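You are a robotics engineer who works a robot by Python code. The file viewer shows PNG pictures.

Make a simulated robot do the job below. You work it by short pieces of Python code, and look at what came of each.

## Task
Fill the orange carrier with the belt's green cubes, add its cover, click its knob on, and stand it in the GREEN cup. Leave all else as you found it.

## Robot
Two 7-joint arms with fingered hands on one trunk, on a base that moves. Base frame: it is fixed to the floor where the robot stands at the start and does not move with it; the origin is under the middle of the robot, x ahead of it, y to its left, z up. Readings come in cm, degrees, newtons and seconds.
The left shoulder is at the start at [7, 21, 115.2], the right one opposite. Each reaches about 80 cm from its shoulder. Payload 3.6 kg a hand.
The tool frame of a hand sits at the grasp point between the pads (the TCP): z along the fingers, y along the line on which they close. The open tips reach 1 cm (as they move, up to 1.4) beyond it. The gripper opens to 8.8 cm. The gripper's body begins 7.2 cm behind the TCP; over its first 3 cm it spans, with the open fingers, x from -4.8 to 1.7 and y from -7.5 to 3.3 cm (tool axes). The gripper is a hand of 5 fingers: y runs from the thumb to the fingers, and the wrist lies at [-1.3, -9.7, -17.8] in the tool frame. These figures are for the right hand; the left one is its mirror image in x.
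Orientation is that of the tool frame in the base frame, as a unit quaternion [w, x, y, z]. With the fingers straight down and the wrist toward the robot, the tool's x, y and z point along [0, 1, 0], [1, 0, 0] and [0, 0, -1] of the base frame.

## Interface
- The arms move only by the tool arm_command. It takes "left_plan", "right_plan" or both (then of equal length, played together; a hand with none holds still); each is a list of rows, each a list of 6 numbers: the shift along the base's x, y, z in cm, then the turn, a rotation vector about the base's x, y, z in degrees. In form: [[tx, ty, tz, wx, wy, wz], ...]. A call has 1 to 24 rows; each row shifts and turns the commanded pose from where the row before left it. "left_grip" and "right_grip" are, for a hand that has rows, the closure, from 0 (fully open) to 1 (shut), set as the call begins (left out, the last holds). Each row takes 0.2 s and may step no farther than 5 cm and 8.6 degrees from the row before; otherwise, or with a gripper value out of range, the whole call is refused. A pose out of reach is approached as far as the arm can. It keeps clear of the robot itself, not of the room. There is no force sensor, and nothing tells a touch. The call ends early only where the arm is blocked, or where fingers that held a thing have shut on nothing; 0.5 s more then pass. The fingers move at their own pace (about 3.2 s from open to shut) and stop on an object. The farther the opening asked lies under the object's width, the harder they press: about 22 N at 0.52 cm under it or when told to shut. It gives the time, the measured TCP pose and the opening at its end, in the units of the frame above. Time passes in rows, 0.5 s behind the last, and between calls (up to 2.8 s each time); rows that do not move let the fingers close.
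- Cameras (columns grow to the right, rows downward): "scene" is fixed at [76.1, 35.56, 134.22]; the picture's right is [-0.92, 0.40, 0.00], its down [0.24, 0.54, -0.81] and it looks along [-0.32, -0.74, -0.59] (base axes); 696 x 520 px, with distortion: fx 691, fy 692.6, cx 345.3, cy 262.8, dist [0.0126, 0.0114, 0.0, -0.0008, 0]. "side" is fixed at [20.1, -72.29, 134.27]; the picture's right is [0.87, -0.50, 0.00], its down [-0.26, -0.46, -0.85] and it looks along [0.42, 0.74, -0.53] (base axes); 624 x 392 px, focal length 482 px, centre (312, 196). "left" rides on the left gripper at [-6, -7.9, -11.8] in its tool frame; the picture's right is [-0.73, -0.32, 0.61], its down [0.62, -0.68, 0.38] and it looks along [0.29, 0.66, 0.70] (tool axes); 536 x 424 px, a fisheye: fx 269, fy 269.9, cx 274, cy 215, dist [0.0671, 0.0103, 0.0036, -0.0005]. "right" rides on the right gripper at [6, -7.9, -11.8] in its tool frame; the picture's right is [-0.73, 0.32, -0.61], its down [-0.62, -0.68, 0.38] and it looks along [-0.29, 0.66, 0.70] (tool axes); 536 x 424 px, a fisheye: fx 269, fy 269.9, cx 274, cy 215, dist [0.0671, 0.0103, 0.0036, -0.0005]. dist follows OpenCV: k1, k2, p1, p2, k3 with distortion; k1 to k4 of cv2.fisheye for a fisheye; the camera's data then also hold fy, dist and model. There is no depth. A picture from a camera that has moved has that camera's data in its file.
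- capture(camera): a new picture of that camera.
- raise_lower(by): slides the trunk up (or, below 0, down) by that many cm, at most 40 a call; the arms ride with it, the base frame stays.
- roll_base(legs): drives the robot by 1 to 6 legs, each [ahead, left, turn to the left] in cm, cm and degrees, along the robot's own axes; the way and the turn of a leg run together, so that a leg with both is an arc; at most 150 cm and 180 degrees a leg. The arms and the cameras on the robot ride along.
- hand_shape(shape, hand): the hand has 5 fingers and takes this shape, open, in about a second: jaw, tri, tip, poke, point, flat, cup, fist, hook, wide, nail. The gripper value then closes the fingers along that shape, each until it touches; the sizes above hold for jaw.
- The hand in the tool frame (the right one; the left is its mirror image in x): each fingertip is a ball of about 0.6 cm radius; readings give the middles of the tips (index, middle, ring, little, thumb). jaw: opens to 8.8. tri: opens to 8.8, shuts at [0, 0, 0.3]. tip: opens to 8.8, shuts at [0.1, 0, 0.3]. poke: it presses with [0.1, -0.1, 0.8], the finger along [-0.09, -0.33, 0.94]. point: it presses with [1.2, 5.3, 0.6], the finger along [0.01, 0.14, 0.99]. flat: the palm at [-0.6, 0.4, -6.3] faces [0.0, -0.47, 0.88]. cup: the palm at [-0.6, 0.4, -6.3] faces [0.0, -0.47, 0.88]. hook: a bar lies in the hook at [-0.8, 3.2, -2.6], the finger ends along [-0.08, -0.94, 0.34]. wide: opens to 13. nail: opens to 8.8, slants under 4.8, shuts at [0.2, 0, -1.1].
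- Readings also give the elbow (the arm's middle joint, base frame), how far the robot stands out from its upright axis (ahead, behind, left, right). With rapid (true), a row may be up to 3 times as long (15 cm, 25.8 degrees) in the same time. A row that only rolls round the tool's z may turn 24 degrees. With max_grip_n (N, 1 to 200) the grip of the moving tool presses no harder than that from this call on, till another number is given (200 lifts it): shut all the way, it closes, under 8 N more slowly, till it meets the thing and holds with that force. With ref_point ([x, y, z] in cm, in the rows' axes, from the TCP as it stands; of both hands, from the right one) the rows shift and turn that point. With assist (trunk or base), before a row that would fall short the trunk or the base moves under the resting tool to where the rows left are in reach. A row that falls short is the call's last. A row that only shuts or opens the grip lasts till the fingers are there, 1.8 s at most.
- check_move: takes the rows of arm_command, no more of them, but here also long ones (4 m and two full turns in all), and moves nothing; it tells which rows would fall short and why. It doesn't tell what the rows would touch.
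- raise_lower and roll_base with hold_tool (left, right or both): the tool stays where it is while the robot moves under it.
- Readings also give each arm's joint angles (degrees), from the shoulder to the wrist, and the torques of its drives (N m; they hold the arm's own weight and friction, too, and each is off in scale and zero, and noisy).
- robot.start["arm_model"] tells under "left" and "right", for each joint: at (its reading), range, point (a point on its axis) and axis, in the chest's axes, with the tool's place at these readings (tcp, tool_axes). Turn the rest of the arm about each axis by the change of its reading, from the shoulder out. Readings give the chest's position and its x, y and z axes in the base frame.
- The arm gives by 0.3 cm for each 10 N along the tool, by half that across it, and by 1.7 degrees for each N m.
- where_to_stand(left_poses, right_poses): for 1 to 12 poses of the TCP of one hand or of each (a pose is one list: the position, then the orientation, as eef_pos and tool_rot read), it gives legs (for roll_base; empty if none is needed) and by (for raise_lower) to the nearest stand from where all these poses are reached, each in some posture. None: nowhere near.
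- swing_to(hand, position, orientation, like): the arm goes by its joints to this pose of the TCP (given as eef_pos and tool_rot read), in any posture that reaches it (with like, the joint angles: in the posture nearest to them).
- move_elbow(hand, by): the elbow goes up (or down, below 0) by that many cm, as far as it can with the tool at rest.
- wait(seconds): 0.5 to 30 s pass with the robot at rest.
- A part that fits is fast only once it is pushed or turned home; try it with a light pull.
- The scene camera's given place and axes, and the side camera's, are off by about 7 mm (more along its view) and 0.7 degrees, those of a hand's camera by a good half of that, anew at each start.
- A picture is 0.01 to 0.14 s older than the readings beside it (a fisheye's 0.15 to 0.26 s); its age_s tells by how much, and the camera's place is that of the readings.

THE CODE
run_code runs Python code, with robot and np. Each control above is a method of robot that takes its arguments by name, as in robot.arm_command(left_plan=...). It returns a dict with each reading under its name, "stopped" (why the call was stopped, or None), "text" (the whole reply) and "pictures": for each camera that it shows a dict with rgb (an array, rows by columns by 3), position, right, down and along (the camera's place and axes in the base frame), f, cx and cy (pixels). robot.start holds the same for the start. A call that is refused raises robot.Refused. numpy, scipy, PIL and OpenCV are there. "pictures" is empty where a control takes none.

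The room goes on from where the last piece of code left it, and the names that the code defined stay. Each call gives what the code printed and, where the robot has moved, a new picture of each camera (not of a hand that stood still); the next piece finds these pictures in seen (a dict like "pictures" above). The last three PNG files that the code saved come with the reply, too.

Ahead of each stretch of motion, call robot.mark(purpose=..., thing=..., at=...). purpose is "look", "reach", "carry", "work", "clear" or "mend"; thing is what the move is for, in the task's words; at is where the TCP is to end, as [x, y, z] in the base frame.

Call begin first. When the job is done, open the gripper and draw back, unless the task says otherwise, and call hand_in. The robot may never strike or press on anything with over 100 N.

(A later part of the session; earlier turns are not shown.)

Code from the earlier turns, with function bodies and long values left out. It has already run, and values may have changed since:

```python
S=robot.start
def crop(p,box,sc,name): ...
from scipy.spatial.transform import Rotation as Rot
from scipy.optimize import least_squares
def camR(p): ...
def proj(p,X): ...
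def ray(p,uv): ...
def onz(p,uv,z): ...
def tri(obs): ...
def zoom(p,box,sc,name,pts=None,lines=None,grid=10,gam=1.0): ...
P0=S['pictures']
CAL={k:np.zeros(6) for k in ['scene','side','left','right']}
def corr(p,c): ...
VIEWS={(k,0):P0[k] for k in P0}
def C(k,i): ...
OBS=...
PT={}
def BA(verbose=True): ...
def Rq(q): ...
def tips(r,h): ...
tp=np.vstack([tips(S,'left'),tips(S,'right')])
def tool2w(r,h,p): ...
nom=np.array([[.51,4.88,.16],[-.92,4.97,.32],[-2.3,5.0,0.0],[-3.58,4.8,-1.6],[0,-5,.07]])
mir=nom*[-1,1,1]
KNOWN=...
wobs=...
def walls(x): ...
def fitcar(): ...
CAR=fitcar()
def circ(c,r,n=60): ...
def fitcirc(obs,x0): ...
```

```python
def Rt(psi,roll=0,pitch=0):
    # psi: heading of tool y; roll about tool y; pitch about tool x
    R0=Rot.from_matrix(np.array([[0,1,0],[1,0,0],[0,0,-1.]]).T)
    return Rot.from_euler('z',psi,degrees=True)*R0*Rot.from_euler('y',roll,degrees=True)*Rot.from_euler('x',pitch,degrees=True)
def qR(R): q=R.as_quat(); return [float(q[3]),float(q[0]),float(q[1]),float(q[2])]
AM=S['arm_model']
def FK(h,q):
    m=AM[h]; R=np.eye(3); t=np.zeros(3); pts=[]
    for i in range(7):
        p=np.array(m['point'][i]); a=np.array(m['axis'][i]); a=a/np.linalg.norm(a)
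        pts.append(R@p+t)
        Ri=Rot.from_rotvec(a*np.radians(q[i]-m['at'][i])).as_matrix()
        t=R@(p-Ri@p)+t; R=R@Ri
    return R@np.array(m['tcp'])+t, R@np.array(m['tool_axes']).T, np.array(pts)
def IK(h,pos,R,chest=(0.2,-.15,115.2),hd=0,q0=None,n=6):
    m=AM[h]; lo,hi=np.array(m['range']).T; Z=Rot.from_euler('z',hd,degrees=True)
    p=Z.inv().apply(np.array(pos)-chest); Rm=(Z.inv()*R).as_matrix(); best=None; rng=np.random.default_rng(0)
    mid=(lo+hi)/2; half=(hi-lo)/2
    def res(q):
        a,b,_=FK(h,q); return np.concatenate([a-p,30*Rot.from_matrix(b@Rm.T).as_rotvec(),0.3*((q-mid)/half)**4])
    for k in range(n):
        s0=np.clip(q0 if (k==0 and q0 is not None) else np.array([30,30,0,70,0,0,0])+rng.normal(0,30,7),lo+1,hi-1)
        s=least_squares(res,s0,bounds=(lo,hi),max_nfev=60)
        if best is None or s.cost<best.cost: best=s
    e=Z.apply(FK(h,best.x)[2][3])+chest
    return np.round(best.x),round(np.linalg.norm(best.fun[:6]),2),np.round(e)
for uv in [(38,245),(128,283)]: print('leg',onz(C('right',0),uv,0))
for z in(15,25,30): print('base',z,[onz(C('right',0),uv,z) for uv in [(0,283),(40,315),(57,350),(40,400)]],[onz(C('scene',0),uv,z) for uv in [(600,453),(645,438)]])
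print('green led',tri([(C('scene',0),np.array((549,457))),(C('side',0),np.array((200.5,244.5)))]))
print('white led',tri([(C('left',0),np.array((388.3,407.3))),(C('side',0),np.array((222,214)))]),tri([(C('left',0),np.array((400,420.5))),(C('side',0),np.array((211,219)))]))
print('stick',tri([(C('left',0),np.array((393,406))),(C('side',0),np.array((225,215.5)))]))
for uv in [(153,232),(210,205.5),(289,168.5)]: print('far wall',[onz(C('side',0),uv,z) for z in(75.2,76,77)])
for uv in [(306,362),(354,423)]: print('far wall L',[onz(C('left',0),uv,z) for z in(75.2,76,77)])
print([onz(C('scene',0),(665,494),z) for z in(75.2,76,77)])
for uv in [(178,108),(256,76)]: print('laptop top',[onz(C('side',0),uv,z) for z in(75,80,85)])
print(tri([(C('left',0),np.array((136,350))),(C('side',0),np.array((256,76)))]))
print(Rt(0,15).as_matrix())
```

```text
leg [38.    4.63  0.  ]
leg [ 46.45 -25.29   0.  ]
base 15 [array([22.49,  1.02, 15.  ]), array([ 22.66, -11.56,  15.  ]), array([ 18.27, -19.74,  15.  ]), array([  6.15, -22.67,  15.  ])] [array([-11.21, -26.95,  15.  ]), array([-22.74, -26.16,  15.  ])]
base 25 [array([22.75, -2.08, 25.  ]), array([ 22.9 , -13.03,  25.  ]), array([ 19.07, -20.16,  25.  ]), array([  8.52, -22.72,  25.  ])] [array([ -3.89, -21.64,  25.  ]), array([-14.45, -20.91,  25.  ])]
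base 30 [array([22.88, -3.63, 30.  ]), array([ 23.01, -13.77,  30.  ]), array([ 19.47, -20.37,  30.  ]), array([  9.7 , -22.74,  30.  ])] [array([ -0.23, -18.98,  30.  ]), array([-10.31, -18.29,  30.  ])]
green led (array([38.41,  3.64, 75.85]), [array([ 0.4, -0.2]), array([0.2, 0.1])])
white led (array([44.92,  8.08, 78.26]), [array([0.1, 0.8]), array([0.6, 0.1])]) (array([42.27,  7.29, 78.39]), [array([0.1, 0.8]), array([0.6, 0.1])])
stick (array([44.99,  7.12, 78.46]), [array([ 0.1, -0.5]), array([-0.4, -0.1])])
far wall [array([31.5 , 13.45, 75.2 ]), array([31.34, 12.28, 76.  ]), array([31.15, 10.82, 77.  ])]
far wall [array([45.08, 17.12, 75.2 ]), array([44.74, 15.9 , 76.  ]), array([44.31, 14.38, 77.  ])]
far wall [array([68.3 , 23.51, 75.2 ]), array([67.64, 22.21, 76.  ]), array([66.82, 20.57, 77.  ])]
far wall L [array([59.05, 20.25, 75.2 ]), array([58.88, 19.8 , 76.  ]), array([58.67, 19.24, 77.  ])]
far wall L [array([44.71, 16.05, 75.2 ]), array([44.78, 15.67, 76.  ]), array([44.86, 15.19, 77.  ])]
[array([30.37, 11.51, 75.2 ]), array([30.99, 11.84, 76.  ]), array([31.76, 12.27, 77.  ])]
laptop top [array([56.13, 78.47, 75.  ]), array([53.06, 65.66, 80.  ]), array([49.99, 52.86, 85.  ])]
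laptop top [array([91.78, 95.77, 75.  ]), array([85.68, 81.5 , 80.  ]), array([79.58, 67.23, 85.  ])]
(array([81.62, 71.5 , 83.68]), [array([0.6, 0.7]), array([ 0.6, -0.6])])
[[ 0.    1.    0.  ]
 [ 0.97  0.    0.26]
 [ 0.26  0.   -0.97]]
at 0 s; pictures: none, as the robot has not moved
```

```python
def pocket(phi,r=2.7): return np.array([CAR[0]+r*np.cos(np.radians(phi)),CAR[1]+r*np.sin(np.radians(phi))])
KP=[('right','g1',[39.76,10.17,77.2],Rt(100,15)),('right','pA',[*pocket(-11),68.7],Rt(79,15)),
('right','g3',[61,15.8,77.2],Rt(95,15)),('right','g2',[50.6,13.2,77.2],Rt(121,15)),('right','pC',[*pocket(-131),68.7],Rt(-41,15)),
('left','g1',[39.76,10.17,77.2],Rt(-80,-15)),('left','g2',[50.6,13.2,77.2],Rt(-58.5,-15)),('left','g3',[61,15.8,77.2],Rt(-85,-15)),('left','pB',[*pocket(109),68.7],Rt(19,-15)),('left','pA',[*pocket(-11),68.7],Rt(-101,-15)),
('right','cov',[76.5,-15.2,73],Rt(15)),('right','covup',[63.2,-23.4,87],Rt(15)),('right','knob',[50.4,-18.4,68],Rt(15)),('right','cup',[72.4,4.8,93],Rt(25)),('right','cupd',[72.4,4.8,80],Rt(25)),('left','cup',[72.4,4.8,93],Rt(-25))]
import time
t=time.time()
for ch,hd in [((0,0,102),0),((7,0,104),0),((9,-5,106),0)]:
    print(ch,hd)
    for h,n,p,R in KP: print(' ',h,n,*IK(h,p,R,ch,hd,n=3))
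print(time.time()-t)
```

```text
(0, 0, 102) 0
  right g1 [ 82.  14. -94.  88. 114. -57. -31.] 0.0 [ 37. -26.  98.]
  right pA [  76.   17. -102.   12.  141.  -81.  -88.] 5.25 [ 36. -27.  94.]
  right g3 [ 82. -19. -83.  11. 118. -75. -66.] 5.97 [35. -8. 98.]
  right g2 [  93.  -20. -140.   28.   -3.   81.   93.] 1.79 [ 35.  -9. 101.]
  right pC [ 27.  -6.  11.  90. -18. -76.  33.] 0.01 [ 23. -18.  76.]
  left g1 [ 78.  54. -91. 113. 109. -55. -26.] 0.0 [27. 44. 98.]
  left g2 [ 76.  50. -85.  95. 106. -53. -18.] 0.0 [28. 43. 97.]
  left g3 [  92.   14. -136.   28.   -8.   81.   97.] 0.39 [ 37.  27. 101.]
  left pB [ 69. -23. -90.  33.  34. -59.  96.] 2.51 [32.  6. 92.]
  left pA [ 74. -23. -80.  11. 110. -63. -71.] 14.73 [33.  7. 95.]
  right cov [ 75.   2. -47.  12.  53. -46. -12.] 1.46 [ 37. -20.  96.]
  right covup [ 98.  49. -97.  86.  80. -55.  26.] 0.0 [ 29. -42. 105.]
  right knob [ 57.  56. -80. 112.  37. -55.  54.] 0.01 [ 24. -45.  92.]
  right cup [ 97. -14. -77.  12.  80. -61.   1.] 1.22 [ 36. -11. 106.]
  right cupd [ 84. -14. -77.  12.  74. -50.   1.] 0.84 [ 36. -11. 100.]
  left cup [ 99.   5. -93.  32.  95. -60.   3.] 0.0 [ 37.  21. 107.]
(7, 0, 104) 0
  right g1 [ 78.  17. -95. 104. 101. -52. -17.] 0.0 [ 43. -27.  97.]
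  right pA [  76.   20. -120.   16.  -21.   81.   89.] 0.33 [ 42. -29.  95.]
  right g3 [  81.  -21. -100.   12.  -45.   75.  115.] 1.03 [41. -7. 99.]
  right g2 [  89.   -7. -112.   54.  -35.   70.  109.] 0.01 [ 44. -15. 103.]
  right pC [ 13.  -7.  10. 105. -16. -78.  32.] 0.01 [ 24. -18.  75.]
  left g1 [ 70.  61. -88. 128.  98. -51. -17.] 0.0 [30. 46. 98.]
  left g2 [ 69.  59. -82. 112.  96. -49.  -9.] 0.0 [31. 46. 98.]
  left g3 [  90.   36. -111.   66.  -38.   66.  113.] 0.0 [ 40.  37. 103.]
  left pB [ 66. -22. -95.  45.  31. -67. 106.] 0.01 [39.  7. 93.]
  left pA [ 72. -23. -89.  15. 119. -63. -69.] 10.25 [40.  6. 96.]
  right cov [ 69.  25. -75.  57.  59. -49.  21.] 0.01 [ 41. -31.  94.]
  right covup [ 97.  60. -98. 105.  71. -57.  38.] 0.0 [ 32. -46. 106.]
  right knob [ 46.  61. -78. 124.  25. -58.  61.] 0.0 [ 27. -46.  93.]
  right cup [ 103.    7. -100.   60.   86.  -57.   33.] 0.0 [ 44. -22. 110.]
  right cupd [ 84.   7. -93.  60.  66. -52.  36.] 0.0 [ 44. -22. 101.]
  left cup [ 103.   22. -100.   71.   87.  -56.   28.] 0.0 [ 43.  30. 110.]
(9, -5, 106) 0
  right g1 [ 74.   8. -95.  99.  95. -51. -12.] 0.0 [ 45. -27.  97.]
  right pA [  74.   27. -107.   39.  -37.   68.  100.] 0.01 [ 43. -37.  98.]
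  right g3 [ 77. -23. -89.  17. 121. -69. -59.] 2.0 [ 42. -11. 100.]
  right g2 [  83.  -15. -108.   46.  -42.   71.  112.] 0.01 [ 44. -15. 102.]
  right pC [  7.  -8.   2. 107. -20. -76.  41.] 0.01 [ 23. -22.  76.]
  left g1 [ 61.  71. -84. 129. 100. -52. -28.] 0.0 [ 27.  44. 100.]
  left g2 [ 60.  67. -77. 114. 100. -49. -19.] 0.0 [29. 43. 99.]
  left g3 [  88.   43. -111.   69.  -40.   67.  108.] 0.0 [ 40.  35. 104.]
  left pB [  71.  -10. -106.   65.   36.  -69.  119.] 0.01 [44.  8. 96.]
  left pA [ 69. -22. -79.  11. 108. -68. -73.] 7.27 [41.  2. 97.]
  right cov [ 68.  22. -78.  62.  52. -50.  32.] 0.0 [ 43. -35.  95.]
  right covup [  97.   55. -101.  112.   64.  -57.   51.] 0.0 [ 36. -50. 108.]
  right knob [ 49.  53. -87. 125.  17. -64.  71.] 0.01 [ 32. -49.  93.]
  right cup [ 101.    1. -100.   59.   82.  -57.   40.] 0.0 [ 46. -23. 111.]
  right cupd [ 82.   0. -93.  57.  61. -53.  42.] 0.0 [ 46. -23. 102.]
  left cup [101.  32. -99.  82.  83. -55.  29.] 0.0 [ 43.  30. 111.]
6.4619128704071045
at 0 s; pictures: none, as the robot has not moved
```

```python
def IK(h,pos,R,chest=(0.2,-.15,115.2),hd=0,q0=None,n=1,ez=90):
    m=AM[h]; lo,hi=np.array(m['range']).T; hi=hi.copy(); Z=Rot.from_euler('z',hd,degrees=True)
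    p=Z.inv().apply(np.array(pos)-chest); Rm=(Z.inv()*R).as_matrix()
    def res(q):
        a,b,P=FK(h,q); mg=np.minimum(q-lo,hi-q)
        return np.concatenate([a-p,30*Rot.from_matrix(b@Rm.T).as_rotvec(),0.3*np.exp(-mg/10),[.05*max(0,ez-P[3][2]-chest[2])]])
    s=least_squares(res,q0 if q0 is not None else [65,25,-80,70,70,-60,10],bounds=(lo,hi),max_nfev=80)
    e=Z.apply(FK(h,s.x)[2][3])+chest
    return np.round(s.x),round(np.linalg.norm(s.fun[:6]),2),np.round(e),round(np.minimum(s.x-lo,hi-s.x).min())
KP=[('right','g1',[39.76,10.17,77.2],Rt(100,8)),('right','pA',[*pocket(-11),68.7],Rt(79,8)),('right','pAup',[*pocket(-11),84],Rt(79,8)),
('right','g2',[50.6,13.2,77.2],Rt(121,8)),('right','g2up',[50.6,13.2,84],Rt(121,8)),('right','pC',[*pocket(-131),68.7],Rt(-41,8)),('right','pCup',[*pocket(-131),78],Rt(-41,8)),
('left','g3',[61,15.8,77.2],Rt(-85,-8)),('left','g3up',[61,15.8,85],Rt(-85,-8)),('left','pB',[*pocket(109),68.7],Rt(19,-8)),('left','pBup',[*pocket(109),76],Rt(19,-8)),
('right','cov',[76.5,-15.2,73],Rt(20)),('right','covup',[63.2,-23.4,87],Rt(20)),('right','knob',[50.4,-18.4,68],Rt(45)),('right','cup',[72.4,4.8,93],Rt(45)),('right','cupd',[72.4,4.8,80],Rt(45))]
for ch,hd in [((9,-5,106),0),((9,-5,109),0),((10,-7,108),0),((9,-5,108),5),((10,-8,108),5),((10,-10,108),10)]:
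    print(ch,hd)
    for h,n,p,R in KP: print(' ',h,n,*IK(h,p,R,ch,hd))
print('white cup',fitcirc({('scene',0):[(402,315),(487,321),(443,291),(446,346)],('right',0):[(87,115),(222,145),(140,71),(170,183)]},[40,-18,78,5]))
print('red cup',fitcirc({('scene',0):[(490,378),(586,388),(535,350),(545,418)],('side',0):[(163,266),(221.5,262),(193,283.5),(193,246.5)]},[36,-5,78,5]))
```

```text
(9, -5, 106) 0
  right g1 [  81.    8. -102.  104.   89.  -43.   -6.] 0.0 [ 46. -27. 101.] 31
  right pA [  74.   34. -103.   53.  135.  -58.  -77.] 0.0 [ 42. -41.  98.] 23
  right pAup [  97.   40. -112.   69.  140.  -63.  -65.] 0.0 [ 41. -44. 108.] 18
  right g2 [  84.   -9. -105.   58.  130.  -62.  -65.] 0.0 [ 45. -18. 102.] 14
  right g2up [  93.   -8. -105.   62.  137.  -64.  -62.] 0.0 [ 46. -19. 107.] 15
  right pC [  90.   37. -130.  105.   39.  -67.  136.] 0.0 [ 42. -42. 104.] 14
  right pCup [ 107.   39. -133.  114.   51.  -69.  133.] 0.0 [ 41. -43. 112.] 12
  left g3 [  90.   47. -112.   77.  136.  -59.  -72.] 0.0 [ 39.  37. 105.] 22
  left g3up [ 103.   48. -117.   81.  140.  -63.  -67.] 0.0 [ 38.  37. 110.] 18
  left pB [  74.  -16. -112.   58.   45.  -70.  114.] 0.01 [43.  5. 97.] 7
  left pBup [  91.  -15. -117.   68.   61.  -70.  118.] 0.01 [ 45.   5. 105.] 8
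  right cov [ 77.  23. -98.  61.  68. -39.  30.] 0.0 [ 44. -35.  99.] 42
  right covup [ 105.   54. -112.  111.   69.  -50.   46.] 0.0 [ 35. -49. 110.] 31
  right knob [ 58.  58. -94. 120.  38. -39.  35.] 0.0 [ 32. -50.  96.] 24
  right cup [ 102.    2. -103.   55.  102.  -50.    8.] 0.0 [ 46. -24. 112.] 25
  right cupd [ 83.   1. -95.  52.  82. -45.   9.] 0.0 [ 46. -24. 102.] 24
(9, -5, 109) 0
  right g1 [  76.    8. -102.  101.   86.  -43.   -7.] 0.0 [ 45. -27. 101.] 31
  right pA [  70.   30. -101.   46.  135.  -59.  -81.] 0.0 [ 42. -39.  99.] 22
  right pAup [  93.   40. -111.   67.  138.  -61.  -66.] 0.0 [ 41. -44. 109.] 20
  right g2 [  79.  -10. -104.   54.  127.  -63.  -67.] 0.0 [ 45. -18. 103.] 13
  right g2up [  89.   -9. -105.   61.  134.  -63.  -63.] 0.0 [ 46. -19. 108.] 14
  right pC [  85.   36. -128.  100.   35.  -66.  137.] 0.0 [ 42. -42. 105.] 15
  right pCup [ 102.   38. -132.  111.   46.  -69.  134.] 0.0 [ 41. -43. 112.] 12
  left g3 [  85.   46. -110.   75.  135.  -57.  -74.] 0.0 [ 39.  36. 106.] 24
  left g3up [  98.   48. -115.   80.  138.  -61.  -69.] 0.0 [ 38.  37. 111.] 20
  left pB [  66.  -16. -105.   52.   36.  -70.  110.] 0.01 [42.  5. 97.] 7
  left pBup [  85.  -16. -116.   64.   55.  -70.  117.] 0.01 [ 44.   5. 105.] 7
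  right cov [ 72.  21. -94.  56.  65. -38.  27.] 0.0 [ 44. -34. 100.] 43
  right covup [ 100.   54. -110.  110.   64.  -48.   48.] 0.0 [ 36. -49. 111.] 33
  right knob [ 54.  56. -93. 115.  34. -37.  35.] 0.0 [ 31. -50.  97.] 29
  right cup [  98.    2. -102.   55.   97.  -49.   10.] 0.0 [ 46. -24. 113.] 25
  right cupd [ 79.   0. -93.  50.  79. -44.   7.] 0.0 [ 46. -23. 103.] 23
(10, -7, 108) 0
  right g1 [  75.    5. -100.  100.   84.  -45.   -4.] 0.0 [ 46. -28. 100.] 28
  right pA [  72.   33. -101.   55.  132.  -55.  -75.] 0.0 [ 43. -42.  99.] 26
  right pAup [  94.   41. -110.   73.  136.  -59.  -62.] 0.0 [ 42. -46. 109.] 22
  right g2 [  78.  -13. -101.   53.  124.  -64.  -64.] 0.0 [ 45. -18. 102.] 10
  right g2up [  89.  -11. -103.   59.  132.  -64.  -61.] 0.0 [ 46. -19. 107.] 12
  right pC [  88.   32. -131.  104.   37.  -68.  141.] 0.0 [ 44. -43. 105.] 13
  right pCup [ 105.   34. -134.  114.   49.  -70.  138.] 0.0 [ 43. -44. 113.] 11
  left g3 [  88.   49. -112.   77.  136.  -58.  -75.] 0.0 [ 39.  36. 106.] 23
  left g3up [ 101.   51. -117.   82.  139.  -62.  -70.] 0.0 [ 38.  36. 111.] 19
  left pB [  75.  -13. -117.   64.   46.  -69.  120.] 0.0 [45.  5. 99.] 10
  left pBup [  91.  -13. -121.   74.   60.  -69.  123.] 0.0 [ 46.   5. 107.] 10
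  right cov [ 76.  21. -99.  61.  64. -38.  35.] 0.0 [ 46. -36. 100.] 43
  right covup [ 103.   52. -112.  113.   63.  -50.   53.] 0.0 [ 37. -51. 112.] 31
  right knob [ 56.  54. -96. 119.  31. -40.  41.] 0.0 [ 34. -51.  97.] 25
  right cup [  98.   -0. -100.   55.   96.  -50.   12.] 0.0 [ 47. -25. 112.] 23
  right cupd [ 80.  -2. -93.  51.  77. -45.  11.] 0.0 [ 47. -24. 102.] 21
(9, -5, 108) 5
  right g1 [  79.   14. -103.  106.   84.  -41.   -1.] 0.0 [ 48. -27. 101.] 37
  right pA [ 70.  41. -99.  57. 133. -55. -77.] 0.0 [ 42. -41.  99.] 26
  right pAup [  95.   49. -112.   74.  137.  -60.  -64.] 0.0 [ 41. -45. 109.] 21
  right g2 [  83.   -2. -107.   64.  130.  -58.  -64.] 0.0 [ 47. -19. 104.] 21
  right g2up [  92.   -1. -106.   69.  135.  -59.  -60.] 0.0 [ 48. -19. 108.] 22
  right pC [  87.   43. -129.  106.   34.  -68.  139.] 0.0 [ 43. -42. 105.] 13
  right pCup [ 105.   46. -134.  116.   46.  -71.  135.] 0.0 [ 42. -44. 112.] 10
  left g3 [  86.   37. -111.   69.  137.  -60.  -75.] 0.0 [ 38.  35. 105.] 21
  left g3up [  98.   39. -114.   75.  141.  -63.  -70.] 0.0 [ 38.  36. 110.] 18
  left pB [ 60. -22. -94.  46.  25. -71. 100.] 0.03 [39.  4. 94.] 1
  left pBup [  79.  -20. -107.   59.   49.  -73.  109.] 0.02 [ 42.   6. 102.] 3
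  right cov [ 73.  31. -93.  66.  61. -40.  33.] 0.0 [ 45. -36. 100.] 41
  right covup [ 102.   63. -111.  115.   64.  -50.   48.] 0.0 [ 36. -50. 111.] 29
  right knob [ 48.  63. -88. 120.  32. -38.  37.] 0.0 [ 32. -50.  97.] 24
  right cup [ 102.   10. -106.   64.   97.  -47.   15.] 0.0 [ 48. -25. 114.] 33
  right cupd [ 82.  10. -98.  60.  78. -42.  16.] 0.0 [ 48. -25. 104.] 33
(10, -8, 108) 5
  right g1 [  77.    8. -102.  103.   81.  -43.    1.] 0.0 [ 48. -27. 100.] 31
  right pA [ 70.  41. -99.  63. 129. -52. -71.] 0.0 [ 43. -44.  99.] 29
  right pAup [  95.   49. -111.   79.  134.  -57.  -58.] 0.0 [ 43. -47. 109.] 24
  right g2 [  80.   -7. -103.   59.  126.  -59.  -61.] 0.0 [ 47. -19. 102.] 16
  right g2up [  90.   -6. -104.   64.  133.  -60.  -58.] 0.0 [ 48. -20. 108.] 17
  right pC [  89.   37. -132.  107.   36.  -70.  144.] 0.0 [ 46. -43. 106.] 11
  right pCup [ 106.   40. -136.  118.   48.  -72.  141.] 0.0 [ 45. -44. 113.] 9
  left g3 [  87.   41. -112.   71.  138.  -61.  -78.] 0.0 [ 38.  34. 106.] 20
  left g3up [  99.   43. -117.   76.  142.  -65.  -73.] 0.0 [ 37.  35. 111.] 16
  left pB [  69.  -16. -109.   59.   38.  -70.  112.] 0.01 [42.  5. 97.] 7
  left pBup [  87.  -16. -116.   70.   55.  -70.  117.] 0.01 [ 44.   5. 105.] 7
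  right cov [ 71.  28. -91.  68.  55. -43.  39.] 0.0 [ 46. -38.  99.] 38
  right covup [ 104.   59. -113.  117.   61.  -52.   56.] 0.0 [ 39. -52. 111.] 27
  right knob [ 54.  59. -96. 122.  26. -41.  47.] 0.0 [ 35. -52.  97.] 22
  right cup [ 102.    6. -106.   62.   96.  -47.   18.] 0.0 [ 49. -26. 113.] 29
  right cupd [ 82.   6. -98.  58.  76. -43.  19.] 0.0 [ 49. -26. 104.] 29
(10, -10, 108) 10
  right g1 [  77.   10. -102.  103.   79.  -42.    6.] 0.0 [ 50. -27. 101.] 33
  right pA [ 69.  48. -97.  70. 126. -48. -67.] 0.0 [ 45. -46.  99.] 33
  right pAup [  96.   55. -111.   85.  131.  -54.  -54.] 0.0 [ 44. -49. 109.] 27
  right g2 [  81.   -4. -104.   61.  126.  -57.  -59.] 0.0 [ 49. -20. 103.] 19
  right g2up [  91.   -2. -105.   66.  133.  -58.  -55.] 0.0 [ 50. -20. 108.] 21
  right pC [  90.   40. -134.  110.   36.  -72.  149.] 0.0 [ 48. -43. 106.] 9
  right pCup [ 108.   43. -138.  121.   48.  -74.  145.] 0.01 [ 47. -44. 113.] 7
  left g3 [  87.   33. -113.   62.  142.  -65.  -83.] 0.0 [ 37.  31. 106.] 16
  left g3up [  98.   35. -117.   67.  145.  -68.  -78.] 0.0 [ 36.  32. 110.] 13
  left pB [  64.  -17. -103.   58.   32.  -71.  105.] 0.01 [40.  5. 95.] 6
  left pBup [  83.  -17. -112.   69.   51.  -71.  112.] 0.01 [ 43.   5. 104.] 6
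  right cov [ 70.  34. -89.  73.  51. -45.  44.] 0.0 [ 48. -40.  99.] 36
  right covup [ 106.   64. -115.  121.   58.  -54.   60.] 0.0 [ 40. -53. 111.] 23
  right knob [ 47.  62. -90. 125.  22. -44.  50.] 0.0 [ 37. -52.  96.] 19
  right cup [ 103.   11. -107.   66.   94.  -47.   24.] 0.0 [ 50. -27. 114.] 34
  right cupd [  84.   10. -101.   62.   75.  -42.   26.] 0.0 [ 51. -27. 104.] 33
white cup (array([ 38.34, -17.89,  77.64,   5.21]), np.float64(0.045440624007047))
red cup (array([34.62, -3.89, 77.96,  5.17]), np.float64(0.044236165456981474))
at 0 s; pictures: none, as the robot has not moved
```

```python
robot.mark(purpose='reach',thing='green cube',at=[61,15.8,77.7])
def show(r,hs=('left','right')):
    global LAST; LAST=r
    print('t',r['t'],'stopped',r['stopped'],'base',r['robot x, y, heading'],'chest',r['chest position'])
    for h in hs: print(h,r[h+'_eef_pos'],r[h+'_tool_rot'],'open',r[h+'_opening'],'q',r[h+'_joint angles'],'elbow',r[h+'_elbow'],'\n  tips',r[h+'_fingertips'],'\n  tq',r[h+'_joint torques'])
r=robot.roll_base(legs=[[9,-7,0]]); show(r)
if not r['stopped']:
    r=robot.raise_lower(by=-7)
    r=robot.hand_shape(shape='tri',hand='left'); show(r); print(r['text'])
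```

```text
t 1.9 stopped None base [9.37, -7.55, 0.1] chest [9.35, -7.04, 115.13]
left [65.95, -8.47, 113.35] [-0.001, 0.707, 0.708, 0.0] open 8.76 q [115.9, 14.9, -95.5, 85.2, 79.9, -81.0, 71.5] elbow [43.55, 18.99, 128.54] 
  tips [[-0.54, 4.84, 0.18], [0.93, 4.96, 0.38], [2.29, 5.09, 0.0], [3.61, 4.79, -1.6], [0.0, -5.0, 0.04]] 
  tq [15.27, 0.17, 5.43, -1.72, -0.57, 0.21, -0.09]
right [41.44, -36.14, 80.76] [-0.002, 0.707, 0.707, -0.001] open 8.74 q [-34.6, 31.9, 13.4, 143.2, 23.8, -71.6, 18.6] elbow [3.93, -44.76, 92.52] 
  tips [[0.48, 4.92, 0.12], [-0.93, 4.98, 0.3], [-2.31, 4.97, 0.01], [-3.56, 4.8, -1.59], [0.02, -4.99, 0.08]] 
  tq [0.89, 3.59, 2.9, 3.42, -0.23, 0.49, 0.09]
t 4.3 stopped None base [9.37, -7.55, 0.1] chest [9.37, -7.16, 108.26]
left [65.97, -8.53, 106.39] [-0.001, 0.707, 0.708, 0.0] open 8.63 q [115.8, 15.0, -95.3, 85.3, 79.8, -81.0, 71.6] elbow [43.79, 19.21, 121.17] 
  tips [[-0.65, 4.89, 0.19], [0.65, 4.96, 0.32], [2.1, -0.6, -4.17], [3.18, -0.8, -4.69], [0.0, -5.0, 0.04]] 
  tq [15.93, 0.31, 5.61, -1.53, -0.54, 0.11, -0.06]
right [41.36, -36.08, 73.77] [-0.002, 0.707, 0.707, -0.001] open 8.74 q [-34.6, 31.9, 13.5, 143.1, 23.9, -71.6, 18.6] elbow [3.88, -44.97, 85.39] 
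  tips [[0.48, 4.92, 0.12], [-0.93, 4.98, 0.3], [-2.31, 4.97, 0.01], [-3.56, 4.8, -1.59], [0.02, -4.99, 0.08]] 
  tq [0.5, 3.94, 2.94, 3.55, -0.14, 0.58, 0.05]
t: 4.3
left_eef_pos: [65.97, -8.53, 106.39]
left_tool_rot: [-0.001, 0.707, 0.708, 0.0]
left_opening: 8.63
left_shape: tri
left_fingertips: [[-0.65, 4.89, 0.19], [0.65, 4.96, 0.32], [2.1, -0.6, -4.17], [3.18, -0.8, -4.69], [0.0, -5.0, 0.04]]
left_joint angles: [115.8, 15.0, -95.3, 85.3, 79.8, -81.0, 71.6]
left_joint torques: [15.93, 0.31, 5.61, -1.53, -0.54, 0.11, -0.06]
left_elbow: [43.79, 19.21, 121.17]
right_eef_pos: [41.36, -36.08, 73.77]
right_tool_rot: [-0.002, 0.707, 0.707, -0.001]
right_opening: 8.74
right_shape: jaw
right_fingertips: [[0.48, 4.92, 0.12], [-0.93, 4.98, 0.3], [-2.31, 4.97, 0.01], [-3.56, 4.8, -1.59], [0.02, -4.99, 0.08]]
right_joint angles: [-34.6, 31.9, 13.5, 143.1, 23.9, -71.6, 18.6]
right_joint torques: [0.5, 3.94, 2.94, 3.55, -0.14, 0.58, 0.05]
right_elbow: [3.88, -44.97, 85.39]
trunk travel left (down, up): [-61.8, 32.2]
robot x, y, heading: [9.37, -7.55, 0.1]
stands out: [63.2, 26.7, 32.4, 45.1]
chest position: [9.37, -7.16, 108.26]
chest axes: [[1.0, 0.0, -0.0018], [0.0, 1.0, 0.0009], [0.0018, -0.0009, 1.0]]
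at 4 s; pictures: scene, right, left, side
```

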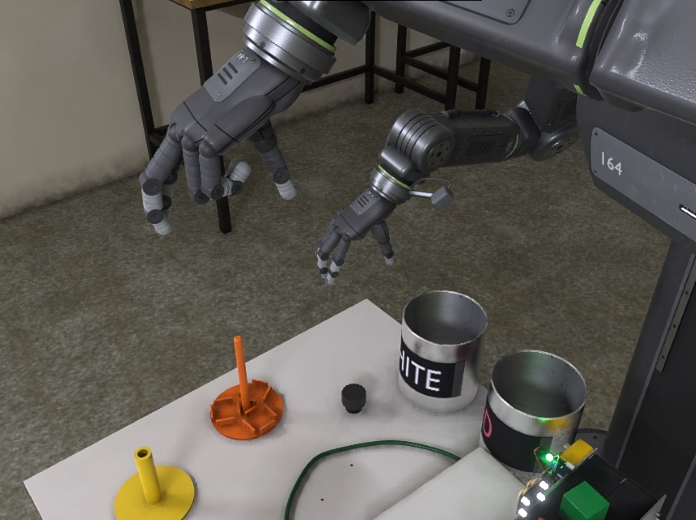

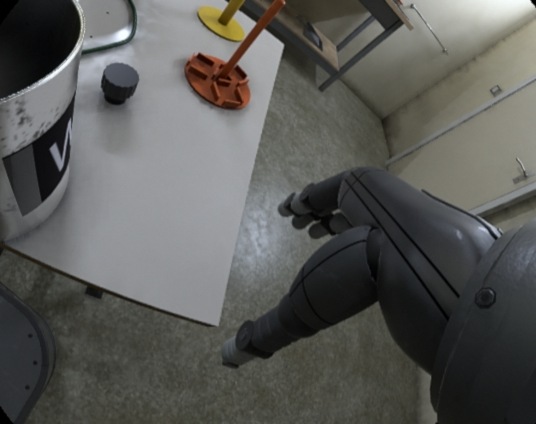

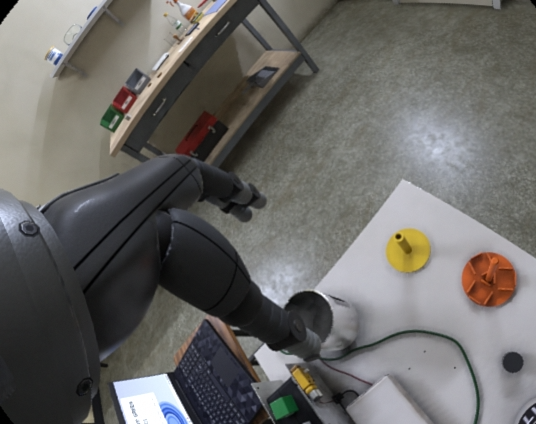

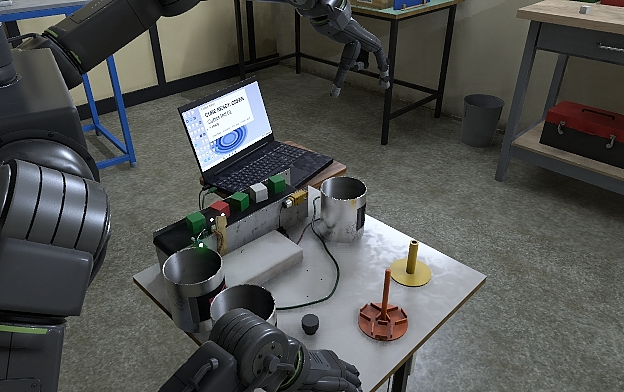

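```python
NV=[0]; RD={0:S}
def store():
    NV[0]+=1; i=NV[0]; RD[i]=LAST
    for k in seen: VIEWS[(k,i)]=seen[k]
    for h in('left','right'):
        if h in seen: print('view',i,h,'cam in tool',Rq(LAST[h+'_tool_rot']).inv().apply(seen[h]['position']-LAST[h+'_eef_pos']))
    return i
store()
allp=lambda v:proj(C(*v),np.array(list(PT.values())))
zoom(VIEWS[('left',1)],(380,170,536,385),6,'a.png',pts=np.vstack([allp(('left',1)),proj(C('left',1),walls(CAR))]))
zoom(VIEWS[('right',1)],(90,0,300,120),7,'b.png',pts=np.vstack([allp(('right',1)),proj(C('right',1),walls(CAR))]),gam=.7)
zoom(VIEWS[('left',1)],(245,280,405,424),8,'c.png',pts=allp(('left',1)),gam=.7,lines=[proj(C('left',1),circ([72.41,4.84,78.1],5.07))])
```

```text
view 1 left cam in tool [ -5.97  -7.98 -11.73]
view 1 right cam in tool [  5.77  -8.09 -11.69]
at 4 s; pictures: a.png, b.png, c.png
```

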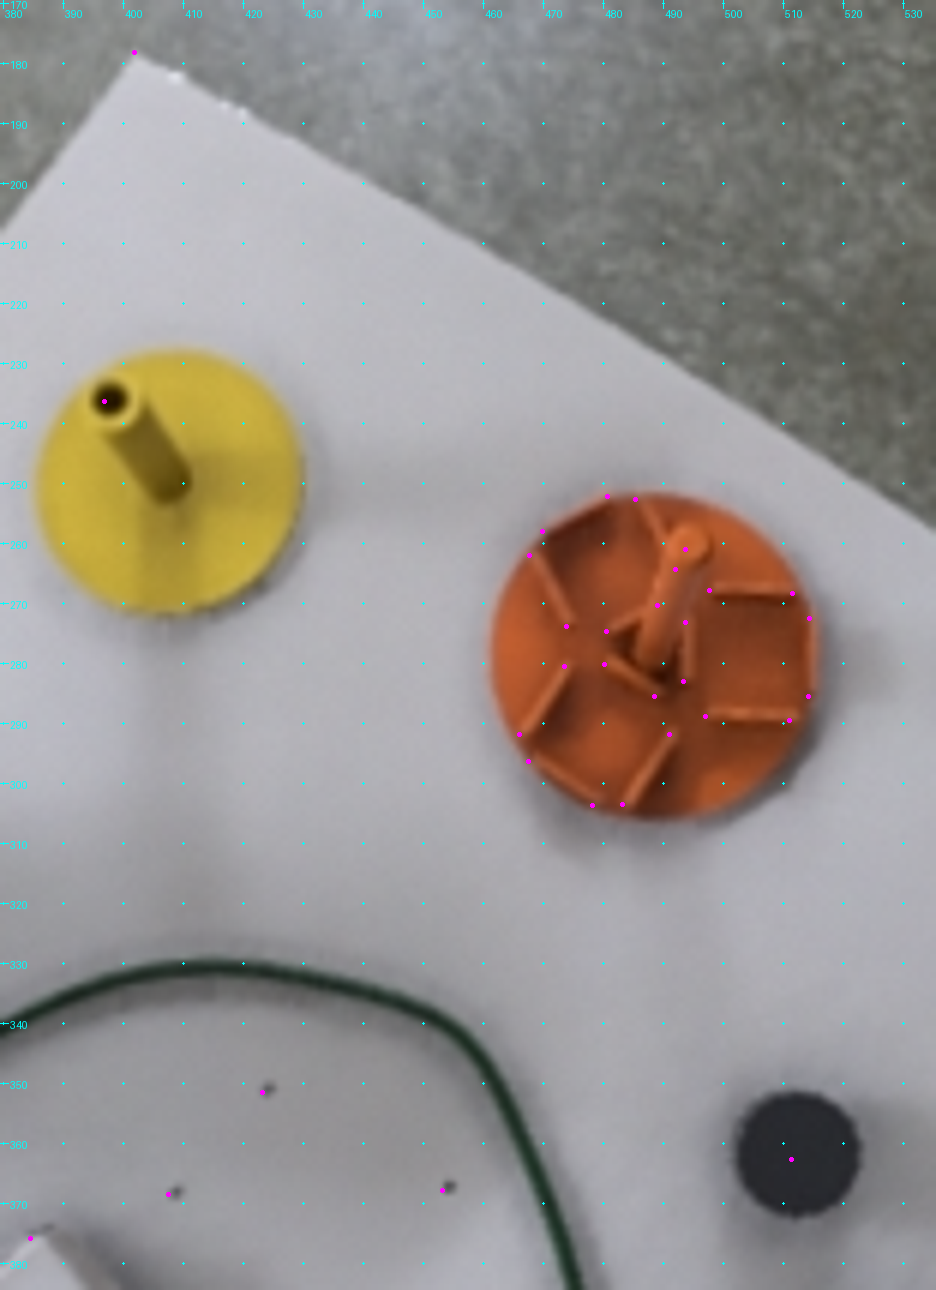

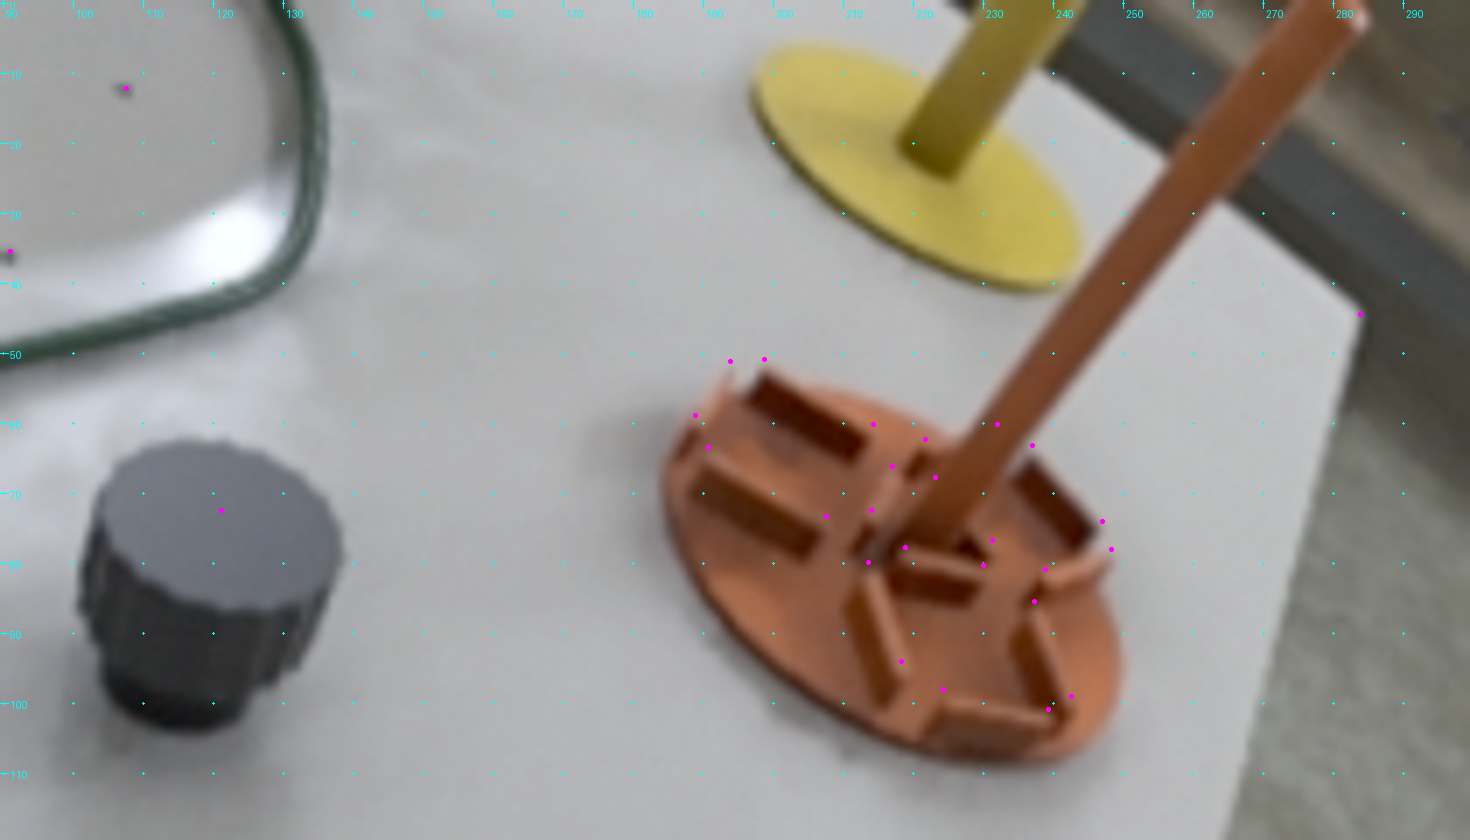

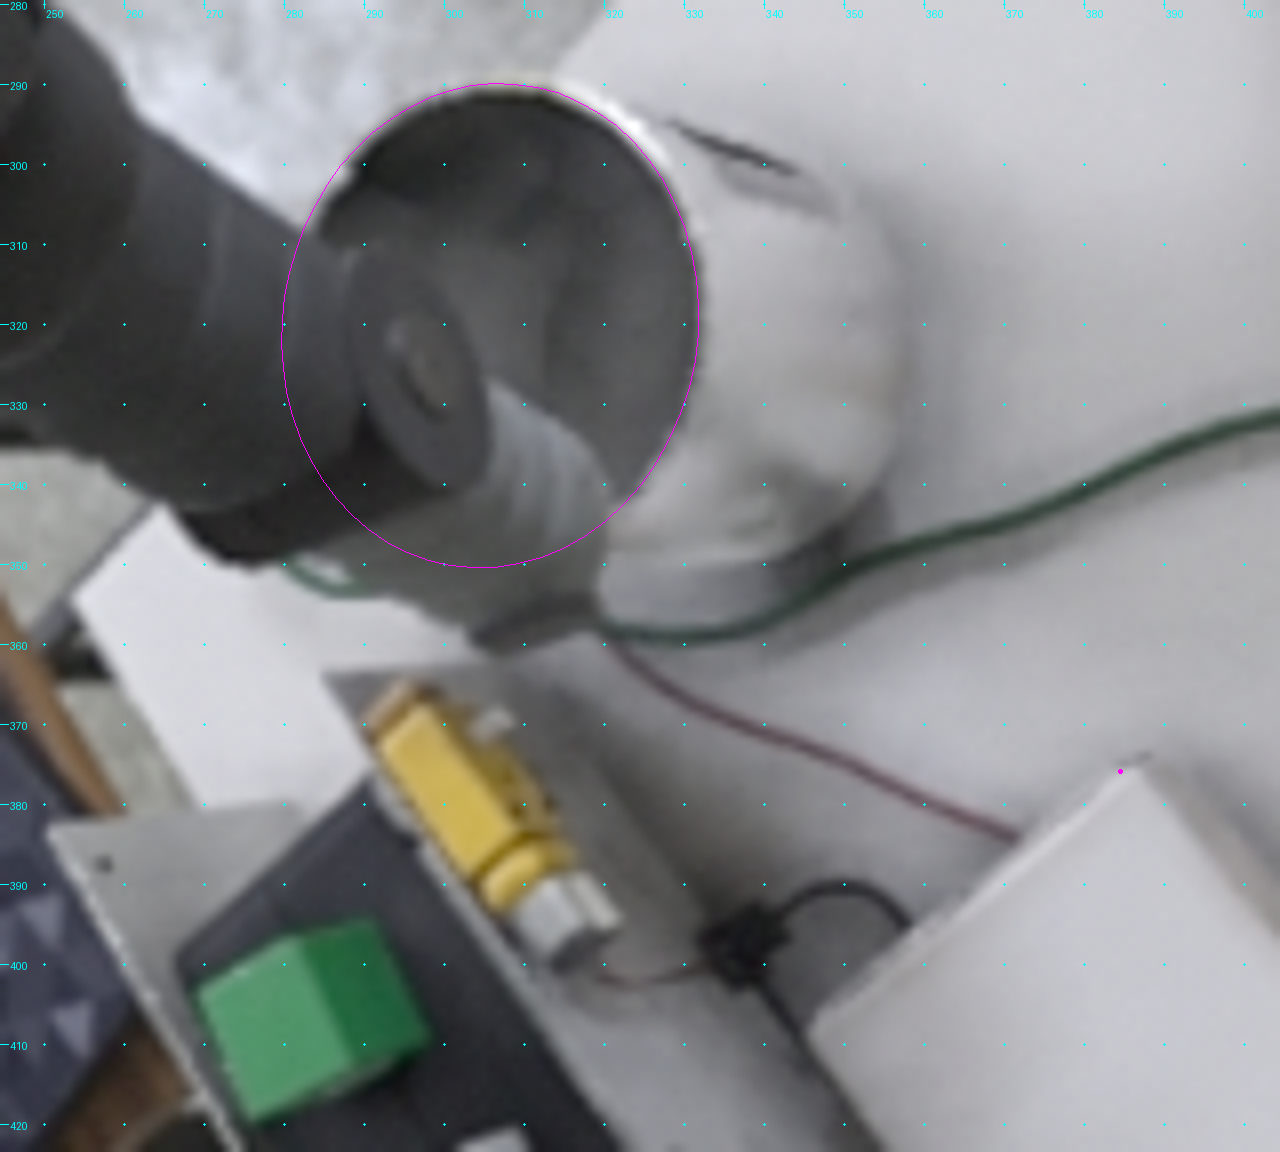

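```python
VC={}
def C(k,i): return corr(VIEWS[(k,i)],CAL[k]+VC.get((k,i),0))
def add(v,d):
    for n,uv in d.items(): OBS.setdefault(n,{})[v]=uv
def BA(verbose=False):
    names=[n for n in OBS if len(OBS[n])>1]; cams=list(CAL)
    hv=sorted({v for n in names for v in OBS[n] if v[0] in('left','right')}); o=24+6*len(hv)
    x0=np.concatenate([CAL[k] for k in cams]+[VC.get(v,np.zeros(6)) for v in hv]+[tri([(C(*v),np.array(uv)) for v,uv in OBS[n].items()])[0] for n in names]+[[66.2]])
    used={v for n in names for v in OBS[n]}|{k[0] for k in KNOWN}
    byv={v:([i for i,n in enumerate(names) if v in OBS[n]],np.array([OBS[n][v] for n in names if v in OBS[n]])) for v in used}
    Ti=[i for i,n in enumerate(names) if n.startswith('T_')]
    def res(x):
        cal={k:x[6*i:6*i+6] for i,k in enumerate(cams)}; vc={v:x[24+6*i:30+6*i] for i,v in enumerate(hv)}
        cc={v:corr(VIEWS[v],cal[v[0]]+vc.get(v,0)) for v in used}; X=x[o:-1].reshape(-1,3)
        r=[cal[k]/(np.array([.4,.4,.6,.4,.4,.4])*(1 if k in('scene','side') else .55)) for k in cams]
        r+=[vc[v]/np.array([.08]*3+[.1]*3) for v in hv]
        for v,(ii,uv) in byv.items():
            if ii: r.append((proj(cc[v],X[ii])-uv).ravel()/.4)
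        r.append((X[Ti,2]-x[-1])/.03)
        for v,Y,uv,sg in KNOWN: r.append((proj(cc[v],Y)[0]-uv)/sg)
        return np.concatenate(r)
    s=least_squares(res,x0,loss='soft_l1',f_scale=2); x=s.x
    for i,k in enumerate(cams): CAL[k]=x[6*i:6*i+6]
    for i,v in enumerate(hv): VC[v]=x[24+6*i:30+6*i]
    for i,n in enumerate(names):
        PT[n]=x[o+3*i:o+3*i+3]
        e=max(np.linalg.norm(proj(C(*v),PT[n])[0]-uv) for v,uv in OBS[n].items())
        if verbose or e>1: print(n,PT[n],round(e,1))
    print(CAL,'table',x[-1])
add(('left',1),{'post':(494.5,260),'tube':(397.7,235.8),'T_far':(402.3,177.8),'T_d1':(424.2,350.9),'T_d2':(408.7,368),'T_d3':(454.3,367.1),'knob':(512.5,361.7),'box1':(386,374.8),
 'g3a':(269,403.3),'g3b':(281.5,396),'g3c':(288.7,412),'g3d':(276,419.7),'wallend':(250.5,383)})
add(('side',0),{'g3a':(279,173.8),'g3b':(285,179),'g3c':(273.5,183),'g3d':(267.5,178),'wallend':(289.3,168)})
add(('right',1),{'T_d1':(107.2,12.3),'T_d3':(90.7,36),'T_far':(284.5,44),'knob':(120.5,73.7)})
BA(True); CAR=fitcar()
def cube(n):
    P=np.array([PT[n+k] for k in 'abcd']); c=P.mean(0); d=P[:,:2]-c[:2]
    a=np.angle(np.sum(np.exp(4j*(np.arctan2(d[:,1],d[:,0])-np.pi/4))))/4
    return c,np.degrees(a),np.linalg.norm(d,axis=1).mean()*2**.5
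for n in('g1','g2','g3'): print(n,cube(n))
CMD={h:[np.array(LAST[h+'_eef_pos']),Rt(0)] for h in('left','right')}
def plan(h,wps,st=4.0,sa=8.0,start=None):
    p,R=start or CMD[h]; rows=[]
    for w in wps:
        p2=np.array(w[0],float); R2=w[1] if w[1] is not None else R; s_=w[2] if len(w)>2 else st
        rv=(R2*R.inv()).as_rotvec(degrees=True)
        n=int(max(1,np.ceil(np.linalg.norm(p2-p)/s_-1e-6),np.ceil(np.linalg.norm(rv)/sa)))
        rows+=[[*map(float,(p2-p)/n),*map(float,rv/n)]]*n; p,R=p2,R2
    return rows,[p,R]
def go(h,wps,grip=None,pad=0,**kw):
    rows,end=plan(h,wps); rows+=[[0]*6]*pad
    for i in range(0,len(rows),24):
        a={h+'_plan':rows[i:i+24],**kw}
        if grip is not None and i==0: a[h+'_grip']=grip
        r=robot.arm_command(**a)
        if r['stopped'] or 'short' in r['text']: print(r['text']); show(r,(h,)); return False
    CMD[h]=end; show(r,(h,))
    print('  err',np.array(r[h+'_eef_pos'])-end[0],(Rq(r[h+'_tool_rot'])*end[1].inv()).as_rotvec(degrees=True)); return True
rows,_=plan('left',[([61,15.8,88],Rt(-85,-8)),([61,15.8,81.5],None,2.5)])
print(robot.check_move(left_plan=rows)['text'])
```

```text
post [ 63.17 -23.47  78.79] 0.4
tube [ 76.54 -15.22  74.37] 0.2
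T_far [ 89.94 -24.06  66.13] 0.3
T_near [ 39.4  -37.73  66.14] 0.0
T_d1 [59.34 -7.54 66.14] 0.2
T_d2 [58.17 -3.71 66.14] 0.3
T_d3 [ 54.36 -10.46  66.13] 0.1
knob [ 50.38 -18.5   68.78] 0.3
box1 [58.94 -0.33 69.17] 0.4
box2 [40.6  -4.61 69.09] 0.1
g1a [38.56  8.49 78.06] 0.3
g1b [38.02 11.37 77.99] 0.1
g1c [40.91 11.84 78.07] 0.6
g1d [41.46  9.01 78.19] 0.1
g2a [52.65 12.73 78.16] 0.2
g2b [50.15 11.13 78.14] 0.0
g2c [48.55 13.72 78.15] 0.5
g2d [51.09 15.2  78.25] 0.3
wa [57.19 16.2  78.14] 0.4
wb [57.41 13.24 78.14] 0.3
wc [54.42 12.93 78.29] 0.1
wd [54.15 15.78 78.33] 0.2
g3a [62.47 17.41 78.27] 0.4
g3b [62.74 14.56 78.14] 0.2
g3c [59.82 14.48 77.93] 0.6
g3d [59.45 17.34 78.03] 0.3
wallend [67.56 21.77 76.34] 0.0
{'scene': array([ 0.37,  0.43, -0.7 , -0.23,  0.25,  0.21]), 'side': array([-0.14,  0.56, -0.06, -0.06, -0.  ,  0.07]), 'left': array([ 0.32,  0.15,  0.09,  0.02,  0.16, -0.05]), 'right': array([ 0.02, -0.46, -0.07, -0.01,  0.02, -0.1 ])} table 66.13541671593572
[ 63.18 -23.42 -11.08  67.38   1.     0.82   4.39   1.06   1.72   1.64
   3.93] 0.22191092059505776
g1 (array([39.74, 10.17, 78.08]), np.float64(10.25642005554359), np.float64(2.9227109490610292))
g2 (array([50.61, 13.19, 78.18]), np.float64(31.70579628525243), np.float64(2.9678185597246327))
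g3 (array([61.12, 15.95, 78.09]), np.float64(3.8639615071118225), np.float64(2.919933682636671))
every row is in reach
left fingertips at the last pose, as now bent (base frame): [[60.6, 10.9, 81.5], [62.0, 11.0, 81.2], [63.5, 16.8, 85.4], [64.6, 17.0, 85.8], [60.5, 20.9, 81.5]]
at 4 s; pictures: scene, side
```

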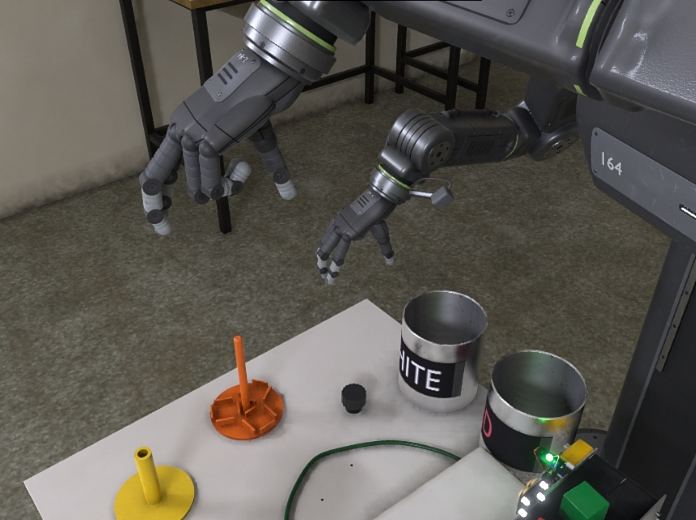

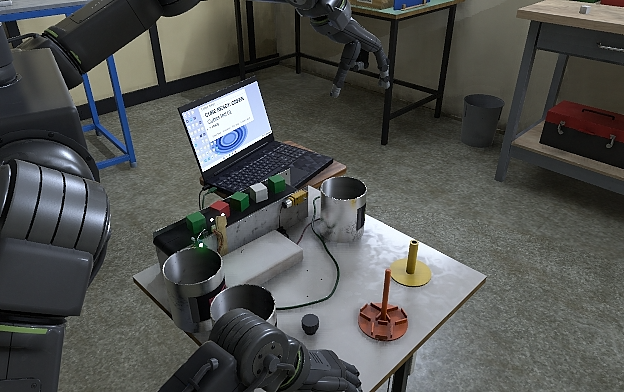

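```python
robot.mark(purpose='reach',thing='green cube',at=[61.1,15.9,77.6])
go('left',[([61.1,15.9,87],Rt(-86,-9)),([61.1,15.9,81],None,3)],grip=0.43,max_grip_n=10)
```

```text
t 7.8 stopped None base [9.37, -7.55, 0.1] chest [9.33, -7.03, 108.19]
left [61.31, 16.09, 80.99] [0.003, 0.996, 0.035, -0.077] open 5.01 q [79.9, 51.0, -91.9, 76.6, 124.4, -69.9, -67.7] elbow [37.4, 35.84, 104.36] 
  tips [[-0.72, 3.16, 0.4], [0.68, 3.1, 0.32], [2.17, -0.62, -4.58], [3.02, -0.72, -5.15], [0.03, -3.14, 0.32]] 
  tq [15.6, 1.02, 5.99, 0.6, 0.45, -0.04, -0.04]
  err [ 0.21  0.19 -0.01] [-0.02 -0.16  0.03]
at 8 s; pictures: scene, left, side
```

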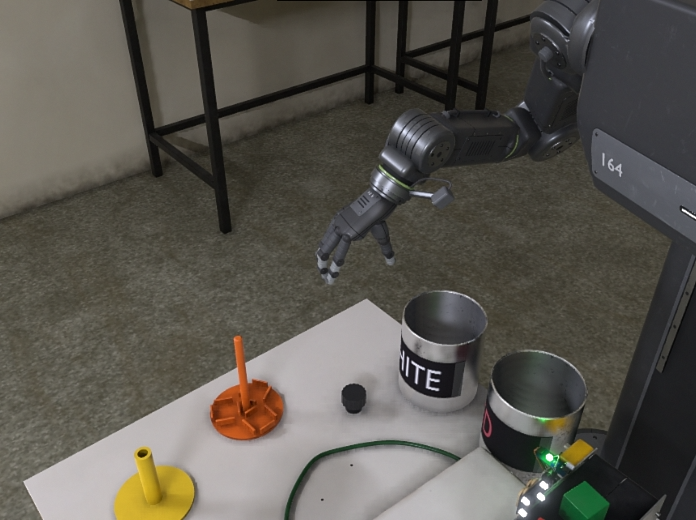

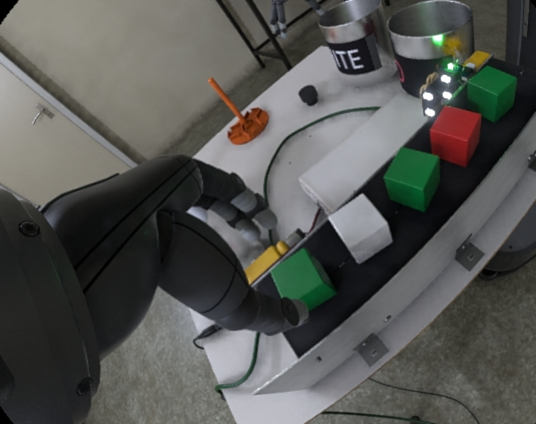

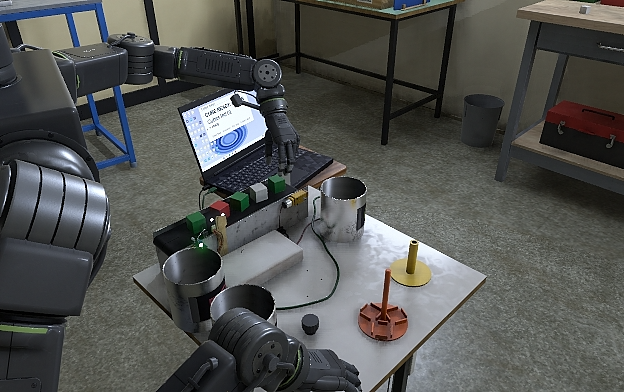

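```python
i=store()
def cubepts(c,R,s=3.0):
    V=np.array([[a,b,d] for d in(1,-1) for a,b in[(1,1),(1,-1),(-1,-1),(-1,1)]])*s/2
    return np.array(c)+R.apply(V)
E=[(0,1),(1,2),(2,3),(3,0),(4,5),(5,6),(6,7),(7,4),(0,4),(1,5),(2,6),(3,7)]
def cubelines(cam,c,R,s=3.0):
    V=cubepts(c,R,s); return [proj(cam,np.linspace(V[a],V[b],5)) for a,b in E]
Rz=lambda a:Rot.from_euler('z',a,degrees=True)
L=[]
for n in('g1','g2','g3','w'):
    c,a,_=cube(n); L+=cubelines(C('left',i),c-[0,0,1.5],Rz(a))
zoom(seen['left'],(230,180,400,340),7,'a.png',lines=L,gam=.7)
zoom(seen['left'],(375,40,536,220),7,'b.png',lines=L,gam=.7)
zoom(seen['left'],(195,65,335,160),7,'c.png',pts=np.vstack([allp(('left',i)),proj(C('left',i),walls(CAR))]),gam=.7)
```

```text
view 2 left cam in tool [ -6.17  -7.98 -11.8 ]
view 2 right cam in tool [  5.77  -8.06 -11.85]
at 8 s; pictures: a.png, b.png, c.png
```

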